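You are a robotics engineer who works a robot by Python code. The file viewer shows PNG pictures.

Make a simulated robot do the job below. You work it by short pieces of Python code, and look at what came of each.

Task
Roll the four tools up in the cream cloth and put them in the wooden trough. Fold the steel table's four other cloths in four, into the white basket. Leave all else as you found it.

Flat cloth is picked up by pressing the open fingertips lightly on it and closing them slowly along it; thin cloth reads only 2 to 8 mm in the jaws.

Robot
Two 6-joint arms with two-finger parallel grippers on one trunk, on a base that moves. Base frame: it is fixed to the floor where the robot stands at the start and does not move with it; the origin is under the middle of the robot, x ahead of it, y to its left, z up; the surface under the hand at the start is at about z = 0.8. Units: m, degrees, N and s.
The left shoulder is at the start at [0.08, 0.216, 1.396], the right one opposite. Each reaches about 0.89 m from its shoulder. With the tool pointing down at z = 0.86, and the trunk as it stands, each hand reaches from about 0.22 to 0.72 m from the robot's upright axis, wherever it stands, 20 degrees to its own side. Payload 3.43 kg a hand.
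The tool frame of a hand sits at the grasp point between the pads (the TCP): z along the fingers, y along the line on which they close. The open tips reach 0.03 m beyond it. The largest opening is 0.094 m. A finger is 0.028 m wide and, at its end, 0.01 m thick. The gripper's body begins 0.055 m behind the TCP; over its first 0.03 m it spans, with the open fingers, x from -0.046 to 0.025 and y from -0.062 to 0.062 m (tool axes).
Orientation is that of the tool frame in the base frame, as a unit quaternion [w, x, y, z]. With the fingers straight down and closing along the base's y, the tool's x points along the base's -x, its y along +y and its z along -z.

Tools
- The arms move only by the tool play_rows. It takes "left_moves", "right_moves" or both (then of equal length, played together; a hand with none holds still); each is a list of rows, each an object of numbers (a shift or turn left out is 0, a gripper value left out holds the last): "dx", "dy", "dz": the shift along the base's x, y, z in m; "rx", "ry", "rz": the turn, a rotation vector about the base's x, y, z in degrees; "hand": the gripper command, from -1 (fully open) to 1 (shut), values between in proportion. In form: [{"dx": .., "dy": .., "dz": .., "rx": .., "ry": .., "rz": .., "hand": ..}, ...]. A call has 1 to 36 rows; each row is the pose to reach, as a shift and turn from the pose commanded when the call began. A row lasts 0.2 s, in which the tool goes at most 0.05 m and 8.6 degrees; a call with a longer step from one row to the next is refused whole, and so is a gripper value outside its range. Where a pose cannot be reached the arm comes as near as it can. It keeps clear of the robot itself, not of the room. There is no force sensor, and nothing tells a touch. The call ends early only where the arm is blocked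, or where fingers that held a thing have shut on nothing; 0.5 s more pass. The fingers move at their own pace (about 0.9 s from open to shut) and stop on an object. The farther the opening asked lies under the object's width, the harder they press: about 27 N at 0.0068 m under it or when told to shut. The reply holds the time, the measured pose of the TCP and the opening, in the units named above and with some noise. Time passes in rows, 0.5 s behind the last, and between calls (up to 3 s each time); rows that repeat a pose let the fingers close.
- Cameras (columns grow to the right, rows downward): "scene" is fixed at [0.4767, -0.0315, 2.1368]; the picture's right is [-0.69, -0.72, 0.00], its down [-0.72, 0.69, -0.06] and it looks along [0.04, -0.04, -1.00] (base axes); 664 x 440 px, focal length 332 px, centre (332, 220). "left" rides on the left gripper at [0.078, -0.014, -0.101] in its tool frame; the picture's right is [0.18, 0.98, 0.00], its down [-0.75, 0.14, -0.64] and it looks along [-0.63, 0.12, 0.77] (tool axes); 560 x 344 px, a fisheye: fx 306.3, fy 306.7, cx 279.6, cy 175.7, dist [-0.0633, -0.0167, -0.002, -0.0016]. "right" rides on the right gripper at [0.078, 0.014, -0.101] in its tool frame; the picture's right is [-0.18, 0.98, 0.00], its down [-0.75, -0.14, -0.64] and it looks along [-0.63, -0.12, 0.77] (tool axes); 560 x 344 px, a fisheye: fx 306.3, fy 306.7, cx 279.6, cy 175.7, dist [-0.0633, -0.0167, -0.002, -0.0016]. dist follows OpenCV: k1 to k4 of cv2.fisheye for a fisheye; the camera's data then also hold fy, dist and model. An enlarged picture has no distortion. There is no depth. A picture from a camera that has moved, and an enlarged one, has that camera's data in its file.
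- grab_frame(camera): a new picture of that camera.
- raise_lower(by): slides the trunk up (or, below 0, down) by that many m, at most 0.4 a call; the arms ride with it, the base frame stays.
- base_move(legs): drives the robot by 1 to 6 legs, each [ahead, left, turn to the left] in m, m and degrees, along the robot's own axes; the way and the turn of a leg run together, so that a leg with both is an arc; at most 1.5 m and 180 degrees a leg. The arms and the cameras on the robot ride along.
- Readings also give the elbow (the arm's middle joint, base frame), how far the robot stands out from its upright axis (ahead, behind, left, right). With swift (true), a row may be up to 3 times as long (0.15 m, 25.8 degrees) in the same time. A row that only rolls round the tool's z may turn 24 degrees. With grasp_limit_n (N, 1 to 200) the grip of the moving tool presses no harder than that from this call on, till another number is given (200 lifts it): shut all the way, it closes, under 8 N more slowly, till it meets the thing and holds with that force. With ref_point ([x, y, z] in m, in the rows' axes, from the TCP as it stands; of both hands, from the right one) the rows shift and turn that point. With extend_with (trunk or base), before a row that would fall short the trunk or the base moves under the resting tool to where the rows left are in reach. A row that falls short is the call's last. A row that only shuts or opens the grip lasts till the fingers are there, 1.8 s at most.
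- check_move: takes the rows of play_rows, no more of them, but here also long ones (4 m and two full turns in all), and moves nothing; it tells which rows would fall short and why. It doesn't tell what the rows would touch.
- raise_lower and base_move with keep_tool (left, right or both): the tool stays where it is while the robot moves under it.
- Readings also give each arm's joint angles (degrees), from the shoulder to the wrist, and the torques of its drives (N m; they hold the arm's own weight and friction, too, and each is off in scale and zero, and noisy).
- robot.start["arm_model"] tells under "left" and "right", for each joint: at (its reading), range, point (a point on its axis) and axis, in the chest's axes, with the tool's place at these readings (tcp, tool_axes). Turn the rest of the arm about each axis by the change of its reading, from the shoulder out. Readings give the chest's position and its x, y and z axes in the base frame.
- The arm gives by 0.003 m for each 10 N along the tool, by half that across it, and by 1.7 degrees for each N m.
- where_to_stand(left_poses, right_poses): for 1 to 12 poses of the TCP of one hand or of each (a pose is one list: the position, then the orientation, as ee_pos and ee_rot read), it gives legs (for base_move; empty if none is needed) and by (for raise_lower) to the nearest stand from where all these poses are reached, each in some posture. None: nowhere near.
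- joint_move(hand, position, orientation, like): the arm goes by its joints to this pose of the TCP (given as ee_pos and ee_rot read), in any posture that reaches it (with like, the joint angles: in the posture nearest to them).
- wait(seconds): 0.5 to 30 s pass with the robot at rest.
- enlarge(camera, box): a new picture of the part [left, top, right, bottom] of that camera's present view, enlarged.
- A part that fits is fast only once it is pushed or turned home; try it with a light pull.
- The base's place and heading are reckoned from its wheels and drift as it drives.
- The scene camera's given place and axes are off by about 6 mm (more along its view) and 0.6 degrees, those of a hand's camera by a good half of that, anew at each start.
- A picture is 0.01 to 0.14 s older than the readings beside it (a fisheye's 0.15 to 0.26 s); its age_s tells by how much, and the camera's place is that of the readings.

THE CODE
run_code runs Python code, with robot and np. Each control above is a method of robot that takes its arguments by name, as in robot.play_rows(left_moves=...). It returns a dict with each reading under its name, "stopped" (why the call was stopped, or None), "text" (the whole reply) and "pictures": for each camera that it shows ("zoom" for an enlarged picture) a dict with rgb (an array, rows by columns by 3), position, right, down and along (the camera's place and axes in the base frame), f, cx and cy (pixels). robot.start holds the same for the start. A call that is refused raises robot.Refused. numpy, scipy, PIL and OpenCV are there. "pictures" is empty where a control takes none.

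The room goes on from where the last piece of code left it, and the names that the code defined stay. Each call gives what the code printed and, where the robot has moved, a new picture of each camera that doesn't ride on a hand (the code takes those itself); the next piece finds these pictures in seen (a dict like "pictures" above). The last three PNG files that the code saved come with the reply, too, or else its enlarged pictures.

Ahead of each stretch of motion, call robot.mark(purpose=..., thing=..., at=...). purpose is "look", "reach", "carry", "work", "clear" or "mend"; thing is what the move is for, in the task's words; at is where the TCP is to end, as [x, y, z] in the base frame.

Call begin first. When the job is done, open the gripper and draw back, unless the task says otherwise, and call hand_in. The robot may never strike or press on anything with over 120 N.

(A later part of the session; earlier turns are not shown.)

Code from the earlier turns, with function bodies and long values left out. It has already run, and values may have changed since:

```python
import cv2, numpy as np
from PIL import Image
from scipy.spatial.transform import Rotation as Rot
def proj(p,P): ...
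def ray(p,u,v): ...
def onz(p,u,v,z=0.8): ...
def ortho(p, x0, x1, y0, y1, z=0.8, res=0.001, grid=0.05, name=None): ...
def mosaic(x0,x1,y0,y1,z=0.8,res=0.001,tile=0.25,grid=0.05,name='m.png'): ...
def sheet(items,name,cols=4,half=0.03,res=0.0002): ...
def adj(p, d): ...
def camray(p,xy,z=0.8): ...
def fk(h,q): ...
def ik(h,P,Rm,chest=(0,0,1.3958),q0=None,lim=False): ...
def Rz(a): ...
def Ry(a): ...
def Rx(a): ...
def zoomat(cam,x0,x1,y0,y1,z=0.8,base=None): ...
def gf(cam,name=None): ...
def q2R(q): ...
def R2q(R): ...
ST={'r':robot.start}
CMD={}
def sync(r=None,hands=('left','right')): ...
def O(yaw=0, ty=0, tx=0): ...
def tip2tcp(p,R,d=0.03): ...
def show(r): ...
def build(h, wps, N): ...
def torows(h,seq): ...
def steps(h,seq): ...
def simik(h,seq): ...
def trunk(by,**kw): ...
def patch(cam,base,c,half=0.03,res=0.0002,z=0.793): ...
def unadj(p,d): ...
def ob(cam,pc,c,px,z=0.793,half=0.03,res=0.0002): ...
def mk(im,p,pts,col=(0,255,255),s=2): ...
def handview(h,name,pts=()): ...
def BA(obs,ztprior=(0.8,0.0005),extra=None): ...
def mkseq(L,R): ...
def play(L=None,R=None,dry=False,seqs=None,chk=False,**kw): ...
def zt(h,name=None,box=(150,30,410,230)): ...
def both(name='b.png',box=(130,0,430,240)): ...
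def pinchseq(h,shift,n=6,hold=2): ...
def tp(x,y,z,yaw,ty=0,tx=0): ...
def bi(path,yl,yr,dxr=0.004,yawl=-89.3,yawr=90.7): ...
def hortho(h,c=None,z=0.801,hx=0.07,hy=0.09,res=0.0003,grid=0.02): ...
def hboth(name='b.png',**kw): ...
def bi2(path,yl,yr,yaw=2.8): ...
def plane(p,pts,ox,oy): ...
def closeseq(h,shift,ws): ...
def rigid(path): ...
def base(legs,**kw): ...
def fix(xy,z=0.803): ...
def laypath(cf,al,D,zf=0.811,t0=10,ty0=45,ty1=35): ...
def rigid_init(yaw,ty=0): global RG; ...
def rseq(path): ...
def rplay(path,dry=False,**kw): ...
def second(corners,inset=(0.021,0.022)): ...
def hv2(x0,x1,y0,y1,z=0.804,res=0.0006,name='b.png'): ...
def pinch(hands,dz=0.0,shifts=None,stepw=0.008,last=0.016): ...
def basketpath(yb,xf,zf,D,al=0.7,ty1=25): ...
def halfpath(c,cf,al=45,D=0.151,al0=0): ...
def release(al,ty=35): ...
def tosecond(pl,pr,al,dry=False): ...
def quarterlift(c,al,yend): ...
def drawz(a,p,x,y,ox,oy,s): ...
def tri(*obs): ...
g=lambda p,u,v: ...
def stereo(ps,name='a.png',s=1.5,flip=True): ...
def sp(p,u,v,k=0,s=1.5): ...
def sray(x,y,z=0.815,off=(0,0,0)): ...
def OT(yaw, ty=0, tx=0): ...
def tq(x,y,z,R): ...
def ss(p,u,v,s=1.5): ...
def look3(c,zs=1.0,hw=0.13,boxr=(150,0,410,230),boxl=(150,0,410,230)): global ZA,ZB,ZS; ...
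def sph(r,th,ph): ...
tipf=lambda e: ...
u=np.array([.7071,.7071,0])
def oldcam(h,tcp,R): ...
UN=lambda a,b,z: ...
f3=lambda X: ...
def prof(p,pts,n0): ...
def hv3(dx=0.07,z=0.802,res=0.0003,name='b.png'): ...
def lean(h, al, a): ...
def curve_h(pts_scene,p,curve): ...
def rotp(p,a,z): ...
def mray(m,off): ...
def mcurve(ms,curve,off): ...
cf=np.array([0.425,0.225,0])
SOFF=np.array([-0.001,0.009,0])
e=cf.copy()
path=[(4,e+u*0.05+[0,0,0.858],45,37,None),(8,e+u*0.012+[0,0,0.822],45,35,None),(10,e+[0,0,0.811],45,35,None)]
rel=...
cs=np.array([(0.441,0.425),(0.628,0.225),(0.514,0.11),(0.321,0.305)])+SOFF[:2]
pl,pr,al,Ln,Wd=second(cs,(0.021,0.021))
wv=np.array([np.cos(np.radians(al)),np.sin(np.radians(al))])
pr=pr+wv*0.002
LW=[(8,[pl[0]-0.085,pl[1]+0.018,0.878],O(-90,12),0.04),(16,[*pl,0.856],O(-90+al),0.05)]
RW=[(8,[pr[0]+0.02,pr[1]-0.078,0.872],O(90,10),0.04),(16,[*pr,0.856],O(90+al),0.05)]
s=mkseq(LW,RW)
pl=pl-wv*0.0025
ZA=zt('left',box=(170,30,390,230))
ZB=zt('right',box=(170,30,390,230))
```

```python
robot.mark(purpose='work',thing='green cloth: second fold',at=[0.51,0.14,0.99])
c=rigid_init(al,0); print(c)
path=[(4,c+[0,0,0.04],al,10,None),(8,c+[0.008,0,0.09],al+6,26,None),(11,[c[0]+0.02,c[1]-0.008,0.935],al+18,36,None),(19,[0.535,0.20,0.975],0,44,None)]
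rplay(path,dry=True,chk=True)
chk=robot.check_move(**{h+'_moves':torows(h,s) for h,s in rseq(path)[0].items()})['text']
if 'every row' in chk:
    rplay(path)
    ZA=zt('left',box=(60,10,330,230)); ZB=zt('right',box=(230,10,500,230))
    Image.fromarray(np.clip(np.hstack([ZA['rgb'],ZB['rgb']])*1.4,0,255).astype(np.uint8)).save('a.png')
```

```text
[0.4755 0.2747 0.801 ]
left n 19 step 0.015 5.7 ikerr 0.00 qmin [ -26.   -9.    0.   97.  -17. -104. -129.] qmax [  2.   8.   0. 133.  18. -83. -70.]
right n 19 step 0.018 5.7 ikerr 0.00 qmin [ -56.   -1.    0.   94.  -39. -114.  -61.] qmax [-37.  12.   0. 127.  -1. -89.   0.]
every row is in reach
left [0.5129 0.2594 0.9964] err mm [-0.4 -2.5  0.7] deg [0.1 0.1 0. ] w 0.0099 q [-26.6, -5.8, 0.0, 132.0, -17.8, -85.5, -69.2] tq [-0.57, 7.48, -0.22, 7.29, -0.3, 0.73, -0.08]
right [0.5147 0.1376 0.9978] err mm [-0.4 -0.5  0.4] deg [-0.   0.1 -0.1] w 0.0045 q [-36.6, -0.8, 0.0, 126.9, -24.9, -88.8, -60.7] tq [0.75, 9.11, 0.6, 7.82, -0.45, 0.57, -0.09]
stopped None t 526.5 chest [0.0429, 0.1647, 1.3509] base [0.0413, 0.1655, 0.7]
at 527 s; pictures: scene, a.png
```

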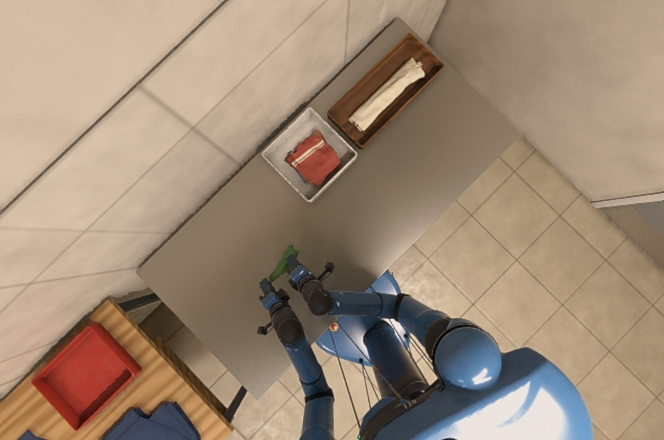

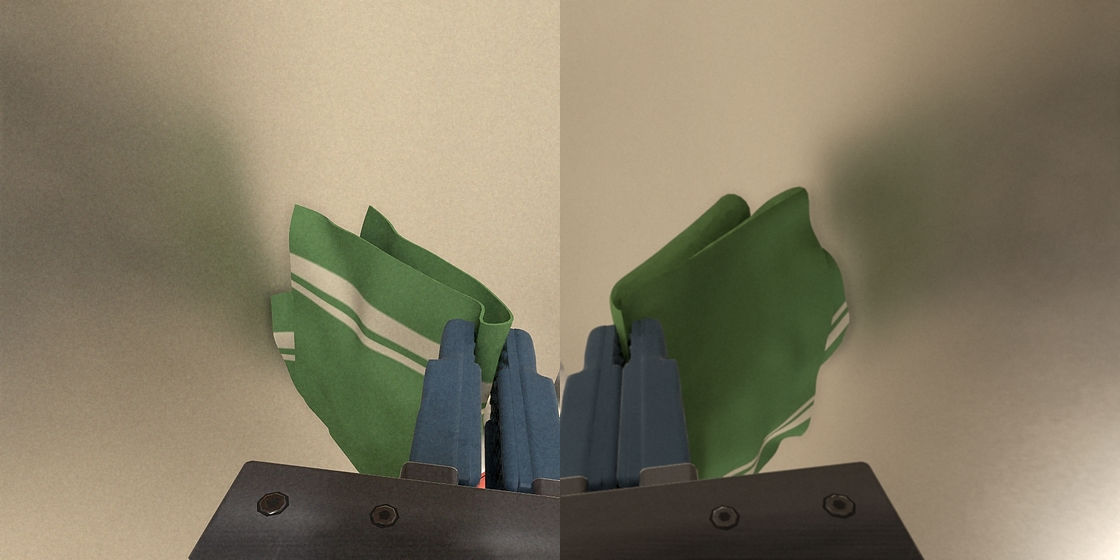

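```python
ZA=zt('left',box=(120,50,310,210)); ZB=zt('right',box=(260,40,440,210))
Image.fromarray(np.clip(np.hstack([ZA['rgb'],ZB['rgb']])*1.7,0,255).astype(np.uint8)).resize((1680,840),Image.BICUBIC).save('a.png')
ZS=zoomat('scene',0.48,0.6,0.1,0.3,z=0.9); Image.fromarray(np.clip(ZS['rgb']*1.6,0,255).astype(np.uint8)).resize((996,660),Image.BICUBIC).save('m.png')
```

```text
at 527 s; pictures: a.png, m.png
```

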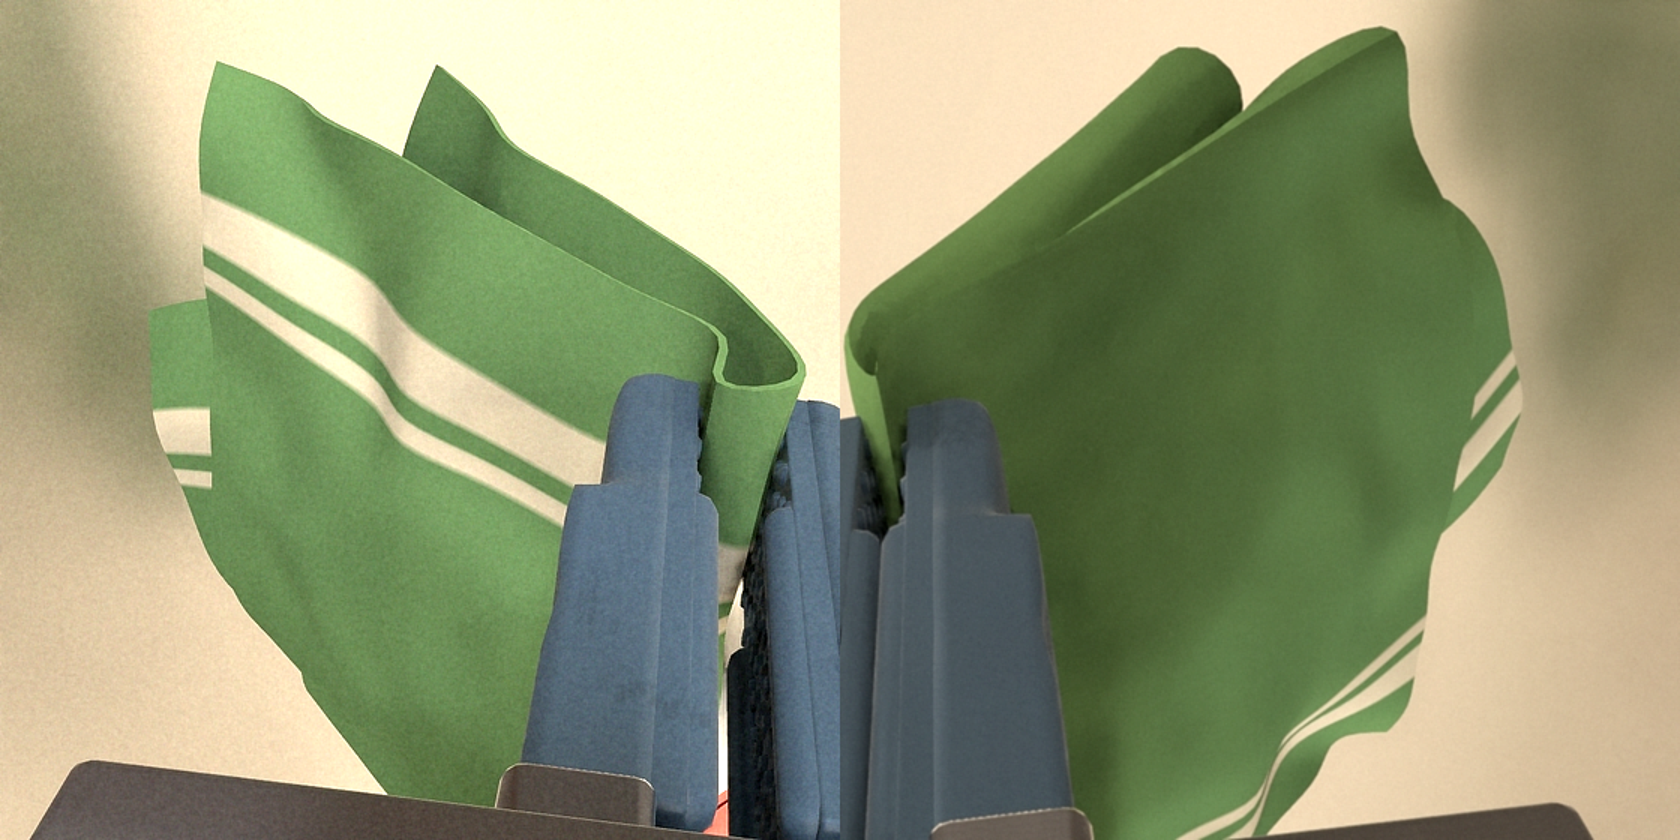

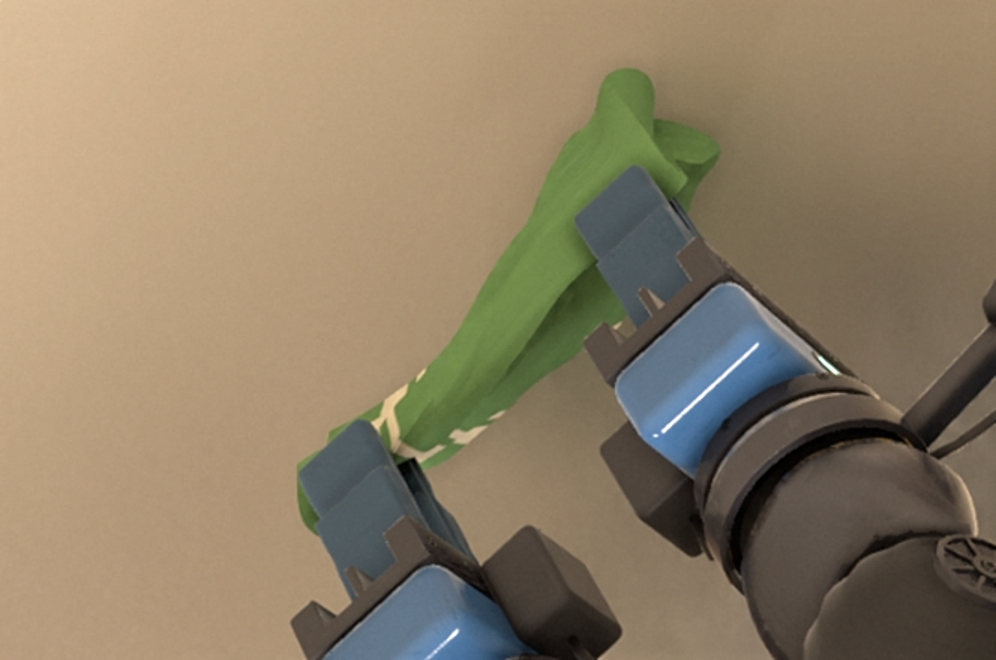

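```python
k=1/1.5
B=lambda a_,b_:(ZB,(a_-840)*k,b_*k); A_=lambda a_,b_:(ZA,a_*k,b_*k)
print('outer near corner',tri(A_(217,62),B(1386,731)))
print('outer stripe',tri(A_(201,192),B(1413,680)))
print('inner near corner',tri(A_(150,311),B(1503,466)))
print('inner stripe',tri(A_(154,410),B(1522,410)))
print('inner thin',tri(A_(183,486),B(1510,348)))
print('near tube hem',tri(B(1398,32),ss(ZS,719,150)))
print('far tube hem',tri(B(1190,47),ss(ZS,630,69)))
```

```text
outer near corner (array([0.521 , 0.2781, 0.8528]), [0.0001, 0.0001])
outer stripe (array([0.5149, 0.2565, 0.8546]), [0.0001, 0.0001])
inner near corner (array([0.515 , 0.2169, 0.819 ]), [0.0006, 0.0006])
inner stripe (array([0.51  , 0.1973, 0.8268]), [0.0004, 0.0004])
inner thin (array([0.5117, 0.1801, 0.8335]), [0.0002, 0.0002])
near tube hem (array([0.532 , 0.1158, 0.8505]), [0.0012, 0.0012])
far tube hem (array([0.5765, 0.1194, 0.8475]), [0.0012, 0.0012])
at 527 s; pictures: none, as the robot has not moved
```

```python
PL0={h:(CMD[h]['p']+CMD[h]['R'][:,2]*0.03,CMD[h]['R'].copy()) for h in CMD}
def tipped(ph,rt):
    T=Rx(-ph); rt=np.array(rt,float)
    return {h:(rt+T@(PL0[h][0]-PL0['right'][0]),T@PL0[h][1]) for h in PL0}
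def wps(seq):
    return [[(t,*tq(*P[h][0],P[h][1]),None) for t,P in seq] for h in ('left','right')]
r0=PL0['right'][0]
LW,RW=wps([(4,tipped(18,r0+[0.012,0.0,0.035])),(8,tipped(38,r0+[0.028,0.0,0.06])),(12,tipped(56,r0+[0.04,0.0,0.075]))])
play(LW,RW,dry=True,chk=True); print(LW[-1][1],RW[-1][1])
```

```text
left n 12 step 0.010 5.9 ikerr 0.00 qmin [-25.  -9.   0. 116. -15. -84. -69.] qmax [ -8.  -6.   0. 132.  40. -52. -66.]
right n 12 step 0.012 5.9 ikerr 0.00 qmin [ -48.    0.    0.  103.  -69. -102.  -93.] qmax [-37.  17.   0. 126. -26. -90. -62.]
every row is in reach
[0.5533 0.2238 0.9593] [0.5551 0.156  1.0629]
at 527 s; pictures: scene
```

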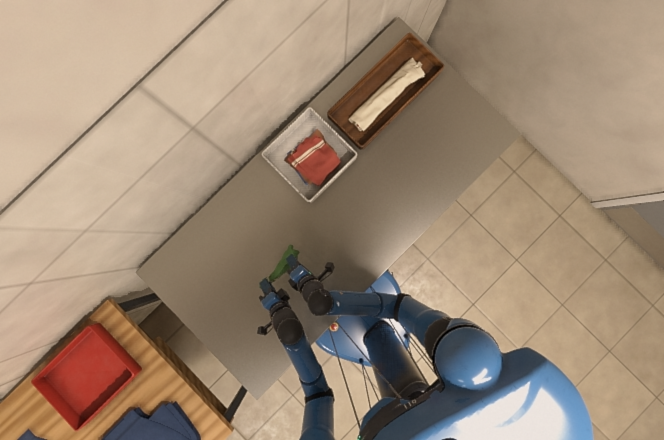

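```python
robot.mark(purpose='mend',thing='green cloth: inner layer slipped',at=list(map(float,RW[-1][1])))
play(LW,RW)
ZA=zt('left',box=(100,30,330,230)); ZB=zt('right',box=(240,20,470,230))
Image.fromarray(np.clip(np.hstack([ZA['rgb'],ZB['rgb']])*1.5,0,255).astype(np.uint8)).resize((1680,840),Image.BICUBIC).save('a.png')
ZS=zoomat('scene',0.5,0.66,0.05,0.27,z=0.95); Image.fromarray(np.clip(ZS['rgb']*1.6,0,255).astype(np.uint8)).resize((996,660),Image.BICUBIC).save('m.png')
```

```text
left [0.5532 0.2222 0.9595] err mm [-0.1 -1.6  0.2] deg [0.1 0.2 0.3] w 0.0032 q [-8.1, -9.4, 0.0, 116.0, 39.2, -51.8, -66.6] tq [-0.27, 6.6, -0.03, 8.05, 0.62, 0.8, -0.08]
right [0.5552 0.1554 1.0626] err mm [ 0.1 -0.6 -0.3] deg [-0.1 -0.   0. ] w 0.0043 q [-48.1, 17.3, 0.0, 103.1, -69.1, -101.2, -93.4] tq [0.88, 14.38, 0.69, 7.63, -1.01, 0.6, -0.19]
stopped None t 530.0 chest [0.0431, 0.1648, 1.3509] base [0.0413, 0.1655, 0.7]
at 531 s; pictures: scene, a.png, m.png
```

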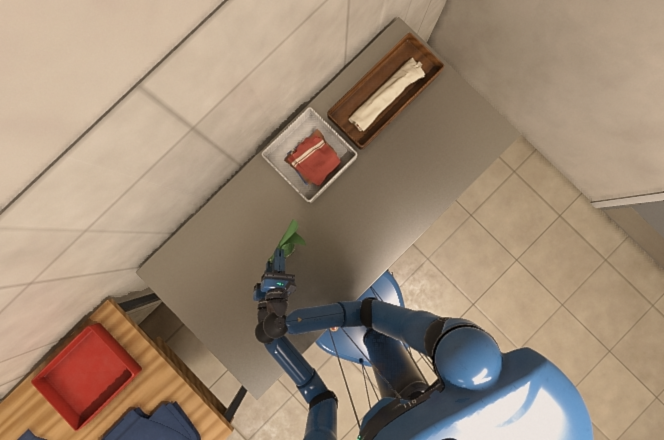

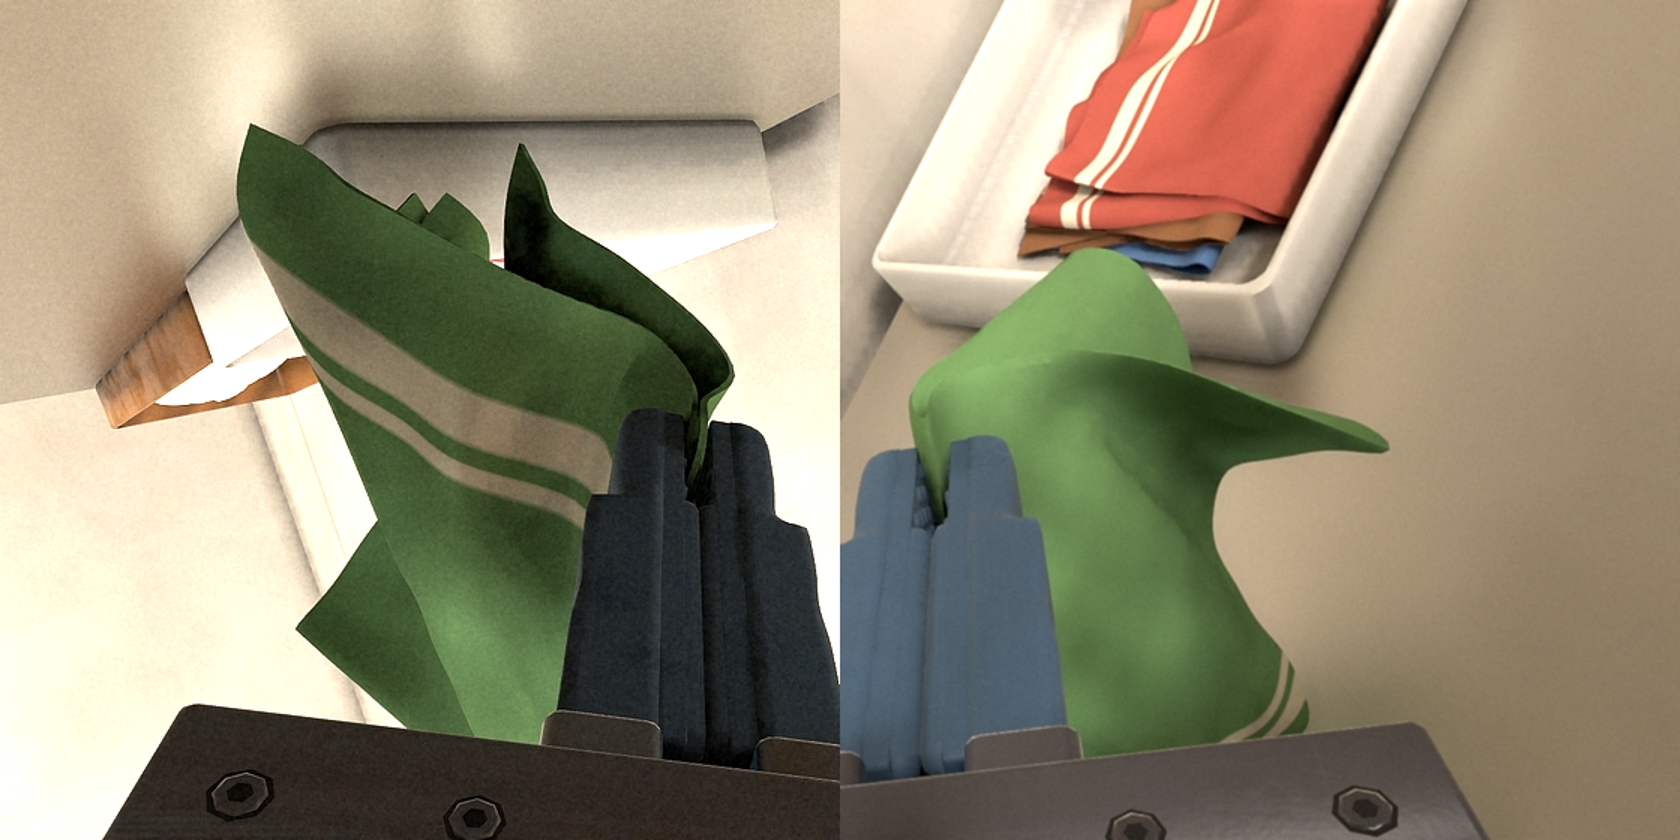

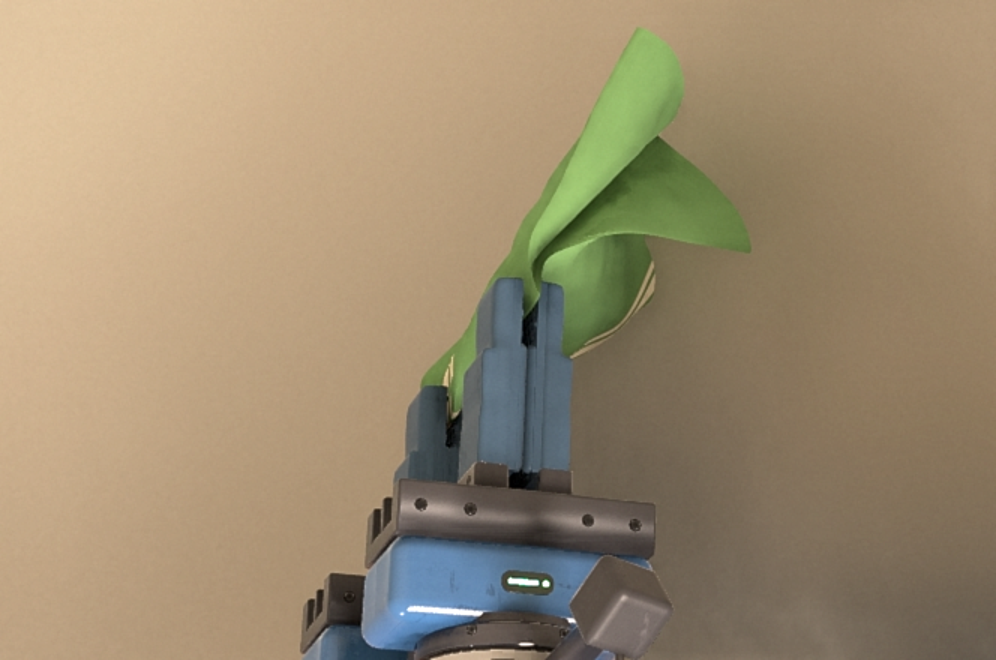

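```python
rt=CMD['right']['p']+CMD['right']['R'][:,2]*0.03; lt=CMD['left']['p']+CMD['left']['R'][:,2]*0.03; print(rt,lt)
print('prev dist inner',np.linalg.norm(np.array([0.515,0.2169,0.819])-r0),'outer',np.linalg.norm(np.array([0.521,0.2781,0.8528])-r0))
T=Rx(-56)
for nm,(a_,b_) in [('outer near',(250,124)),('outer far',(521,144)),('inner1',(413,194)),('inner2',(447,194))]:
    dd=ray(ZA,a_*k,b_*k); ts=np.arange(0.1,0.35,0.01); X=ZA['position']+dd*ts[:,None]; D_=np.linalg.norm(X-rt,axis=1)
    print(nm); 
    for x_,d_ in zip(X,D_):
        if 0.165<d_<0.2: print('  ',np.round(x_,3),round(d_,3),'untipped',np.round(T.T@(x_-rt)+r0,3))
```

```text
[0.5759 0.1381 1.0509] [0.5741 0.2059 0.9473]
prev dist inner 0.17678665965462892 outer 0.1869950592973648
outer near
   [0.504 0.236 0.899] 0.194 untipped [0.464 0.319 0.972]
   [0.508 0.227 0.896] 0.191 untipped [0.468 0.316 0.963]
   [0.512 0.218 0.893] 0.189 untipped [0.472 0.314 0.954]
   [0.515 0.21  0.89 ] 0.186 untipped [0.475 0.312 0.945]
   [0.519 0.201 0.887] 0.185 untipped [0.479 0.309 0.936]
   [0.523 0.192 0.884] 0.184 untipped [0.483 0.307 0.927]
   [0.526 0.183 0.881] 0.183 untipped [0.486 0.305 0.918]
   [0.53  0.175 0.877] 0.183 untipped [0.49  0.302 0.909]
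   [0.534 0.166 0.874] 0.184 untipped [0.494 0.3   0.9  ]
   [0.537 0.157 0.871] 0.185 untipped [0.497 0.297 0.891]
   [0.541 0.148 0.868] 0.186 untipped [0.501 0.295 0.882]
   [0.545 0.139 0.865] 0.188 untipped [0.505 0.293 0.873]
   [0.548 0.131 0.862] 0.191 untipped [0.508 0.29  0.864]
   [0.552 0.122 0.859] 0.194 untipped [0.512 0.288 0.855]
   [0.556 0.113 0.856] 0.197 untipped [0.516 0.286 0.846]
outer far
   [0.526 0.247 0.904] 0.189 untipped [0.486 0.32  0.984]
   [0.532 0.239 0.902] 0.185 untipped [0.492 0.318 0.976]
   [0.538 0.231 0.899] 0.182 untipped [0.498 0.316 0.968]
   [0.544 0.224 0.897] 0.179 untipped [0.504 0.314 0.961]
   [0.549 0.216 0.894] 0.177 untipped [0.509 0.311 0.953]
   [0.555 0.208 0.892] 0.175 untipped [0.515 0.309 0.945]
   [0.561 0.2   0.889] 0.174 untipped [0.521 0.307 0.937]
   [0.567 0.193 0.887] 0.173 untipped [0.527 0.305 0.929]
   [0.573 0.185 0.884] 0.173 untipped [0.533 0.302 0.922]
   [0.579 0.177 0.882] 0.174 untipped [0.539 0.3   0.914]
   [0.585 0.17  0.879] 0.175 untipped [0.545 0.298 0.906]
   [0.59  0.162 0.877] 0.176 untipped [0.55  0.296 0.898]
   [0.596 0.154 0.874] 0.178 untipped [0.556 0.294 0.891]
   [0.602 0.147 0.872] 0.181 untipped [0.562 0.291 0.883]
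   [0.608 0.139 0.869] 0.184 untipped [0.568 0.289 0.875]
   [0.614 0.131 0.867] 0.188 untipped [0.574 0.287 0.867]
   [0.62  0.123 0.864] 0.192 untipped [0.58  0.285 0.859]
   [0.626 0.116 0.862] 0.197 untipped [0.586 0.282 0.852]
inner1
   [0.517 0.24  0.907] 0.186 untipped [0.477 0.315 0.979]
   [0.521 0.231 0.904] 0.182 untipped [0.481 0.312 0.971]
   [0.526 0.223 0.902] 0.178 untipped [0.486 0.309 0.963]
   [0.531 0.215 0.9  ] 0.175 untipped [0.491 0.306 0.955]
   [0.536 0.206 0.898] 0.172 untipped [0.496 0.303 0.946]
   [0.541 0.198 0.895] 0.17 untipped [0.501 0.3   0.938]
   [0.546 0.189 0.893] 0.169 untipped [0.506 0.298 0.93 ]
   [0.551 0.181 0.891] 0.168 untipped [0.511 0.295 0.922]
   [0.556 0.172 0.888] 0.167 untipped [0.516 0.292 0.914]
   [0.561 0.164 0.886] 0.167 untipped [0.521 0.289 0.905]
   [0.566 0.156 0.884] 0.168 untipped [0.526 0.286 0.897]
   [0.571 0.147 0.882] 0.17 untipped [0.531 0.284 0.889]
   [0.576 0.139 0.879] 0.172 untipped [0.536 0.281 0.881]
   [0.58  0.13  0.877] 0.174 untipped [0.54  0.278 0.872]
   [0.585 0.122 0.875] 0.177 untipped [0.545 0.275 0.864]
   [0.59  0.114 0.872] 0.181 untipped [0.55  0.272 0.856]
   [0.595 0.105 0.87 ] 0.185 untipped [0.555 0.27  0.848]
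   [0.6   0.097 0.868] 0.189 untipped [0.56  0.267 0.839]
   [0.605 0.088 0.866] 0.194 untipped [0.565 0.264 0.831]
   [0.61  0.08  0.863] 0.199 untipped [0.57  0.261 0.823]
inner2
   [0.519 0.241 0.907] 0.186 untipped [0.479 0.315 0.981]
   [0.525 0.233 0.905] 0.181 untipped [0.485 0.312 0.973]
   [0.53  0.225 0.903] 0.178 untipped [0.49  0.309 0.965]
   [0.535 0.217 0.901] 0.174 untipped [0.495 0.307 0.957]
   [0.54  0.208 0.898] 0.172 untipped [0.5   0.304 0.949]
   [0.545 0.2   0.896] 0.169 untipped [0.505 0.301 0.941]
   [0.551 0.192 0.894] 0.168 untipped [0.511 0.298 0.933]
   [0.556 0.184 0.892] 0.167 untipped [0.516 0.296 0.925]
   [0.561 0.175 0.889] 0.166 untipped [0.521 0.293 0.916]
   [0.566 0.167 0.887] 0.166 untipped [0.526 0.29  0.908]
   [0.571 0.159 0.885] 0.167 untipped [0.531 0.287 0.9  ]
   [0.577 0.151 0.883] 0.169 untipped [0.537 0.284 0.892]
   [0.582 0.142 0.881] 0.17 untipped [0.542 0.282 0.884]
   [0.587 0.134 0.878] 0.173 untipped [0.547 0.279 0.876]
   [0.592 0.126 0.876] 0.176 untipped [0.552 0.276 0.868]
   [0.597 0.118 0.874] 0.179 untipped [0.557 0.273 0.86 ]
   [0.603 0.109 0.872] 0.183 untipped [0.563 0.271 0.852]
   [0.608 0.101 0.869] 0.188 untipped [0.568 0.268 0.844]
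   [0.613 0.093 0.867] 0.193 untipped [0.573 0.265 0.836]
   [0.618 0.085 0.865] 0.198 untipped [0.578 0.262 0.828]
at 531 s; pictures: none, as the robot has not moved
```

```python
c=CMD['left']; play(seqs={'left':[(c['p'],c['R'],0.038)]})
ZA=zt('left',box=(100,30,360,230)); ZB=zt('right',box=(240,20,470,230))
Image.fromarray(np.clip(np.hstack([ZA['rgb']*1.9,ZB['rgb']*1.4]),0,255).astype(np.uint8)).resize((1680,840),Image.BICUBIC).save('a.png')
ZS=zoomat('scene',0.5,0.66,0.05,0.27,z=0.95); Image.fromarray(np.clip(ZS['rgb']*1.6,0,255).astype(np.uint8)).resize((996,660),Image.BICUBIC).save('m.png')
```

```text
left [0.553  0.2225 0.9591] err mm [-0.3 -1.3 -0.2] deg [-0.1 -0.2  0.2] w 0.0382 q [-8.0, -9.5, 0.0, 115.8, 39.9, -51.3, -67.3] tq [-0.72, 7.15, -0.17, 8.23, 0.58, 0.77, 0.01]
right [0.5551 0.1553 1.0628] err mm [ 0.  -0.7 -0.1] deg [ 0.1 -0.1  0. ] w 0.0043 q [-48.1, 17.3, 0.0, 103.2, -69.0, -101.2, -93.3] tq [1.66, 13.38, 0.89, 7.6, -1.04, 0.54, -0.15]
stopped None t 532.1 chest [0.043, 0.1647, 1.3509] base [0.0413, 0.1655, 0.7]
at 534 s; pictures: scene, a.png, m.png
```

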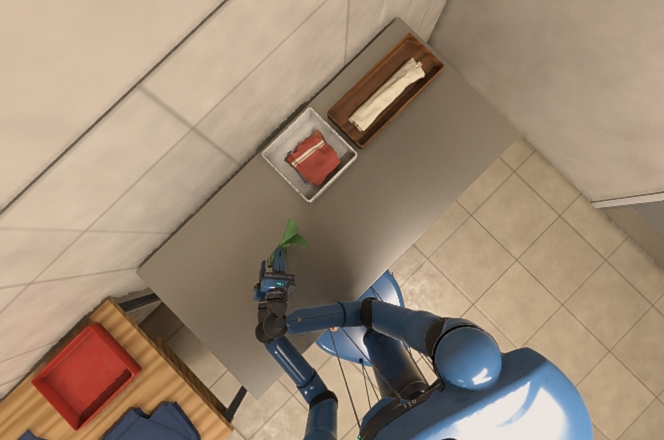

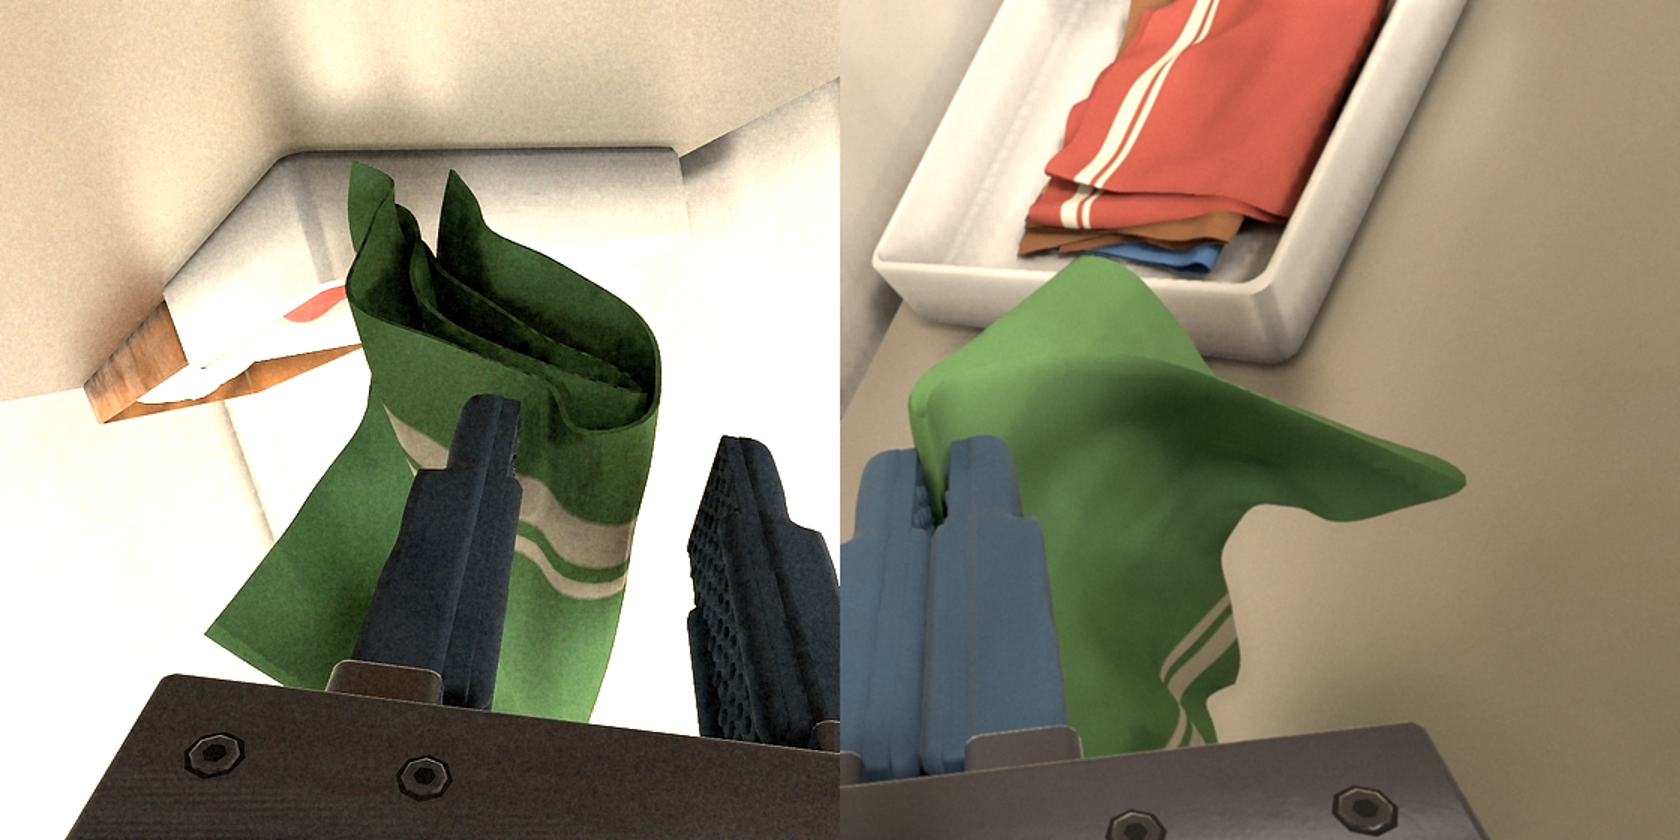

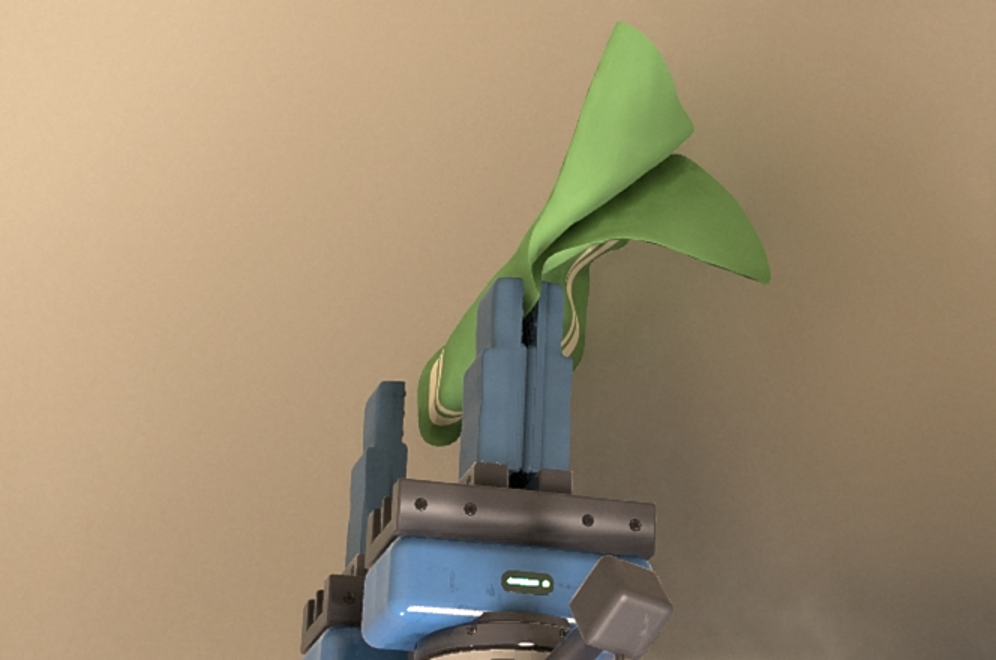

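```python
ZA2=zt('left',box=(195,45,325,175)); Image.fromarray(np.clip((ZA2['rgb']/255.)**0.7*255*1.5,0,255).astype(np.uint8)).resize((1120,1120),Image.BICUBIC).save('a.png')
Rl=q2R(ST['r']['left_ee_rot']); lt=np.array(ST['r']['left_ee_pos'])+Rl[:,2]*0.03
def tool(p,a_,b_,xo):
    dd=ray(p,a_,b_); t=((lt+Rl[:,0]*xo-p['position'])@Rl[:,0])/(dd@Rl[:,0]); return np.round((Rl.T@(p['position']+dd*t-lt))[1:],4)
for xo in (0.015,0.021):
    print(xo,[tool(ZA,a_*k,b_*k,xo) for a_,b_ in [(360,320),(540,385),(570,428),(640,425),(658,390),(655,345),(600,290),(490,232),(645,392),(560,365),(430,300)]])
print('crest by scene',tri(A_(610,432),ss(ZS,440,446)), Rl.T@(tri(A_(610,432),ss(ZS,440,446))[0]-lt))
print(Rl.T@(rt-lt))
```

```text
0.015 [array([-0.053 ,  0.0171]), array([-0.0154,  0.0019]), array([-0.009, -0.013]), array([ 0.004 , -0.0075]), array([0.0083, 0.0087]), array([0.0088, 0.0316]), array([-0.0041,  0.0605]), array([-0.0353,  0.0902]), array([0.0055, 0.0068]), array([-0.012 ,  0.0124]), array([-0.042 ,  0.0341])]
0.021 [array([-0.0496,  0.0033]), array([-0.0153, -0.0105]), array([-0.0095, -0.0241]), array([ 0.0024, -0.0191]), array([ 0.0062, -0.0043]), array([0.0067, 0.0166]), array([-0.005 ,  0.0429]), array([-0.0334,  0.0699]), array([ 0.0037, -0.0061]), array([-0.0122, -0.0009]), array([-0.0395,  0.0188])]
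crest by scene (array([0.5623, 0.2212, 0.9386]), [0.0002, 0.0002]) [ 0.0163 -0.0021 -0.0145]
[-0.1232  0.0033 -0.0005]
at 534 s; pictures: a.png
```

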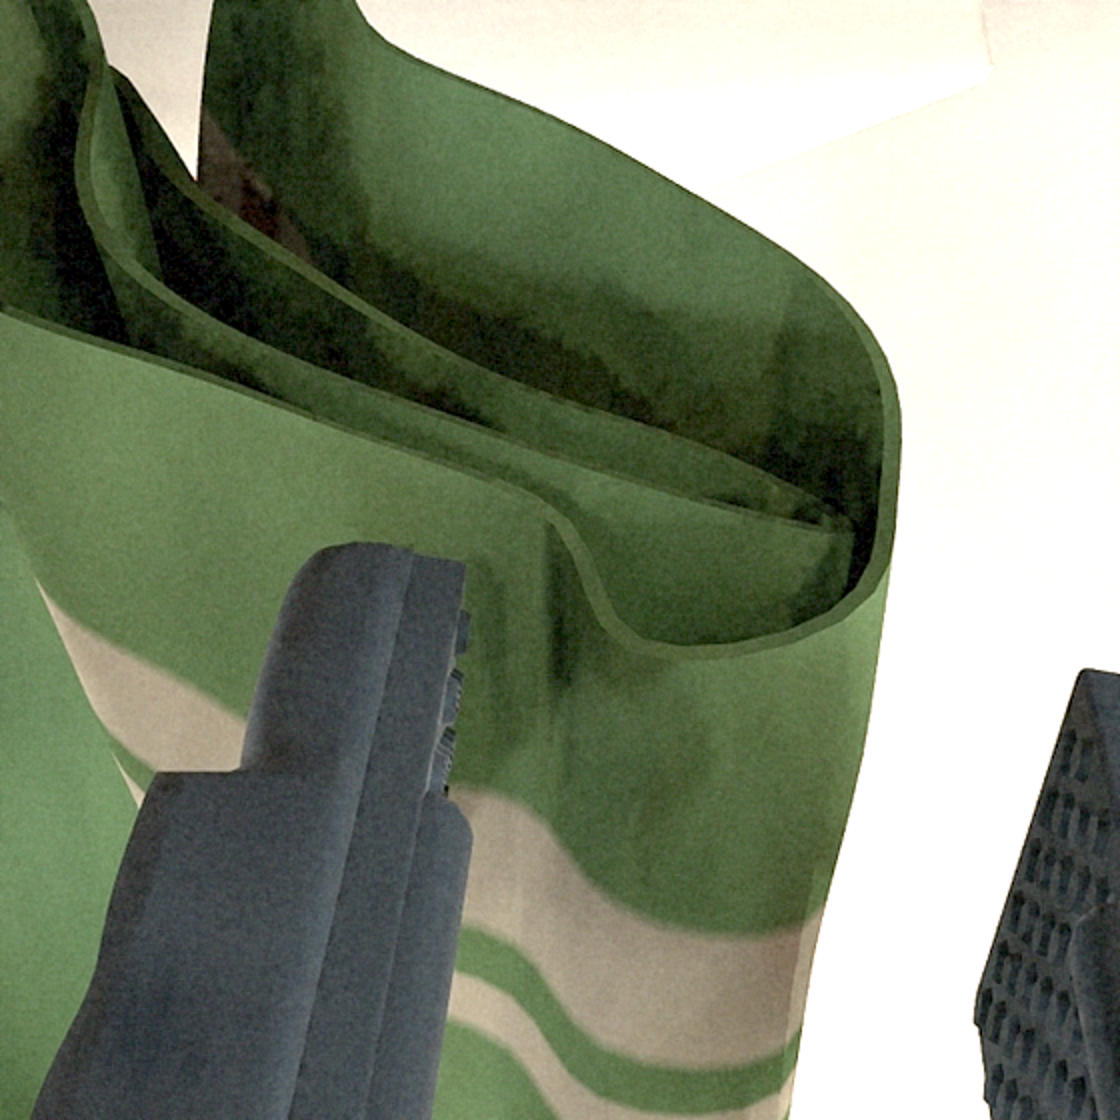

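```python
Rl=CMD['left']['R'].copy(); lt=CMD['left']['p']+Rl[:,2]*0.03
Rn=Rl@Rot.from_rotvec([np.radians(25),0,0]).as_matrix(); print(Rl.T@Rn[:,2])
tn=lt+Rl@np.array([-0.003,-0.007,0.021])
tm=lt+Rl@np.array([-0.001,-0.002,0.008]); Rm=Rl@Rot.from_rotvec([np.radians(17),0,0]).as_matrix()
LW=[(4,*tq(*tm,Rm),0.046),(7,*tq(*tn,Rn),0.046)]
play(LW,None,dry=True,chk=True)
if 'every row' in robot.check_move(left_moves=torows('left',mkseq(LW,None)['left']))['text']:
    play(LW,None)
    ZA2=zt('left',box=(170,30,370,210)); Image.fromarray(np.clip((ZA2['rgb']/255.)**0.7*255*1.4,0,255).astype(np.uint8)).resize((1000,1000),Image.BICUBIC).save('a.png')
    ZS=zoomat('scene',0.5,0.66,0.05,0.27,z=0.95); Image.fromarray(np.clip(ZS['rgb']*1.6,0,255).astype(np.uint8)).save('m.png')
```

```text
[ 0.     -0.4226  0.9063]
left n 7 step 0.006 5.6 ikerr 0.00 qmin [ -7.  -8.   0. 103.  42. -81. -73.] qmax [ -2.   6.   0. 115.  52. -55. -69.]
every row is in reach
left [0.5739 0.2093 0.9546] err mm [ 0.  -1.9  0.2] deg [ 0.1 -0.  -0.2] w 0.0442 q [-2.3, 6.0, 0.0, 103.1, 51.5, -81.2, -73.2] tq [-0.66, 11.1, -0.32, 7.86, 0.82, 0.47, 0.02]
right [0.5552 0.1553 1.0627] err mm [ 0.1 -0.7 -0.2] deg [ 0.1 -0.1  0. ] w 0.0043 q [-48.1, 17.3, 0.0, 103.2, -69.0, -101.2, -93.3] tq [1.48, 13.84, 1.32, 7.16, -1.0, 0.53, -0.16]
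stopped None t 535.6 chest [0.0432, 0.1647, 1.3509] base [0.0413, 0.1655, 0.7]
at 536 s; pictures: scene, a.png, m.png
```

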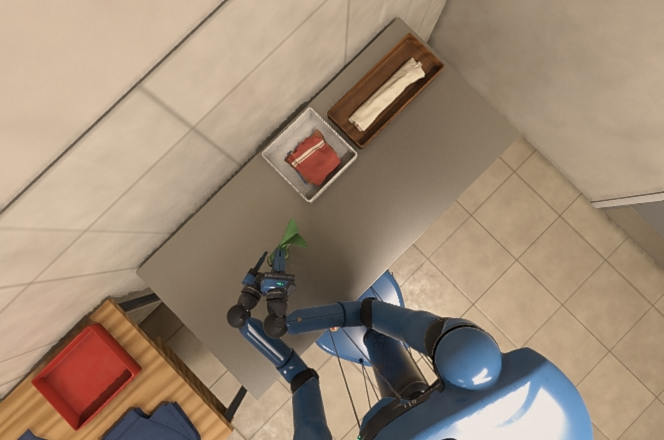

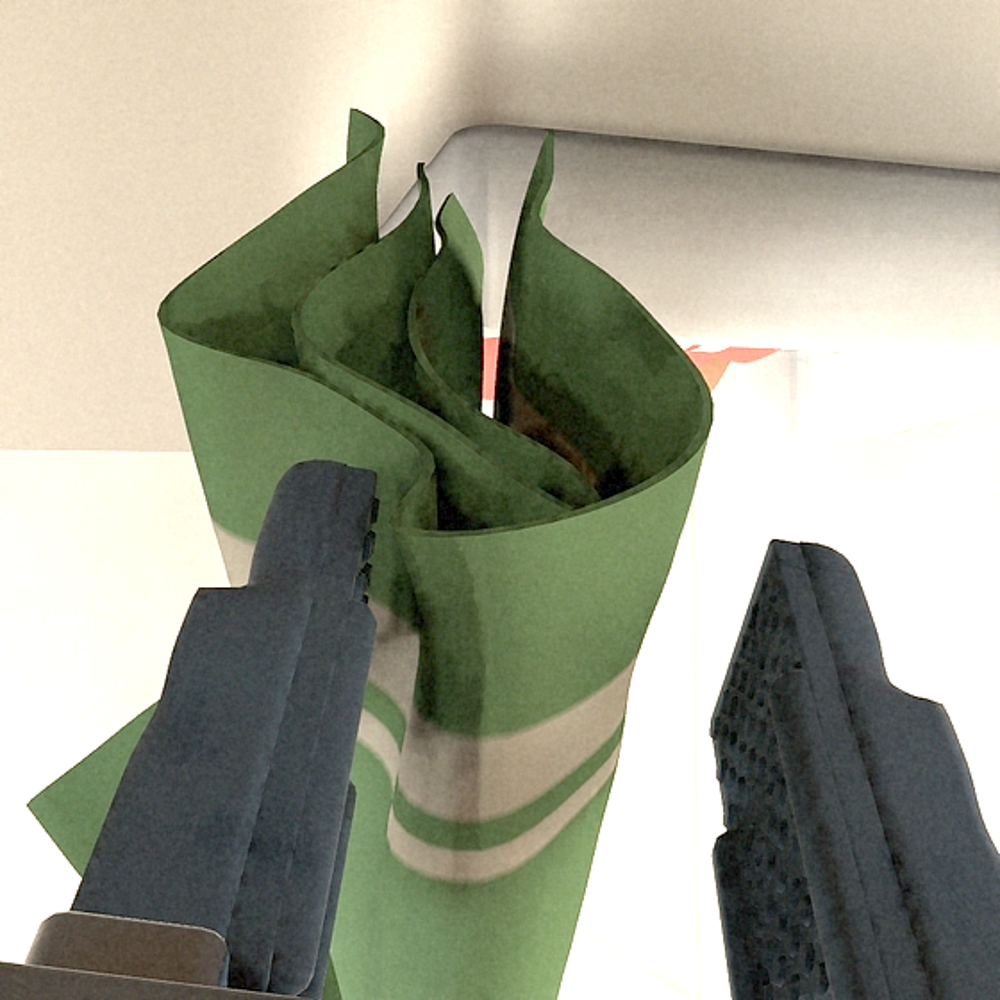

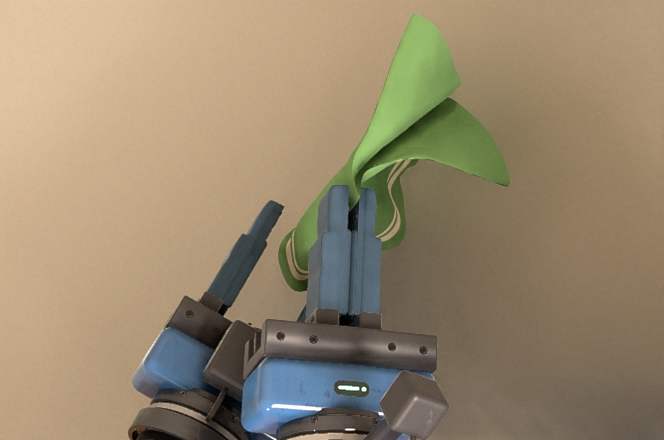

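```python
Rl=q2R(ST['r']['left_ee_rot']); lt=np.array(ST['r']['left_ee_pos'])+Rl[:,2]*0.03; k2=0.56
for xo in (0.013,0.019):
    print(xo,[tool(ZA2,a_*k2,b_*k2,xo) for a_,b_ in [(600,503),(500,455),(440,410),(395,530),(500,532),(650,480),(712,400),(430,455),(300,372)]])
X,e=tri(A_(645,392),(ZA2,600*k2,503*k2)); print(Rl.T@(X-lt),e)
X,e=tri(A_(570,428),(ZA2,397*k2,530*k2)); print(Rl.T@(X-lt),e)
```

```text
0.013 [array([ 0.0035, -0.0009]), array([-0.0084,  0.0071]), array([-0.0162,  0.0166]), array([-0.0189, -0.0147]), array([-0.0079, -0.0114]), array([0.0099, 0.0072]), array([0.0203, 0.035 ]), array([-0.0165,  0.004 ]), array([-0.034 ,  0.0205])]
0.019 [array([ 0.0019, -0.0127]), array([-0.009 , -0.0055]), array([-0.0161,  0.0032]), array([-0.0186, -0.0254]), array([-0.0085, -0.0224]), array([ 0.0077, -0.0054]), array([0.0172, 0.02  ]), array([-0.0164, -0.0083]), array([-0.0323,  0.0068])]
[ 0.0243  0.     -0.0261] [0.0013, 0.0013]
[ 0.0221 -0.0183 -0.0335] [0.0013, 0.0013]
at 536 s; pictures: none, as the robot has not moved
```

```python
c=CMD['left']; p_=c['p']+c['R']@np.array([-0.002,-0.003,0.008])
play(seqs={'left':[(c['p']*0.5+p_*0.5,c['R'],0.044),(p_,c['R'],0.04),(p_,c['R'],0.0)]})
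ZA2=zt('left',box=(170,30,370,210)); Image.fromarray(np.clip((ZA2['rgb']/255.)**0.7*255*1.4,0,255).astype(np.uint8)).resize((1000,1000),Image.BICUBIC).save('a.png')
ZS=zoomat('scene',0.5,0.66,0.05,0.27,z=0.95); Image.fromarray(np.clip(ZS['rgb']*1.6,0,255).astype(np.uint8)).save('m.png')
```

```text
left [0.5737 0.2007 0.9517] err mm [ 0.  -2.3  0.4] deg [ 0.2 -0.1 -0.1] w 0.0076 q [-3.6, 5.9, 0.0, 102.7, 51.0, -79.8, -72.9] tq [-0.73, 11.87, -0.25, 7.15, 0.8, 0.39, -0.01]
right [0.5551 0.1553 1.0627] err mm [ 0.  -0.7 -0.2] deg [ 0.1 -0.1  0. ] w 0.0043 q [-48.1, 17.3, 0.0, 103.2, -69.0, -101.2, -93.3] tq [0.91, 14.12, 1.03, 8.34, -1.04, 0.41, -0.17]
stopped None t 537.4 chest [0.043, 0.1647, 1.3509] base [0.0413, 0.1655, 0.7]
at 538 s; pictures: scene, a.png, m.png
```

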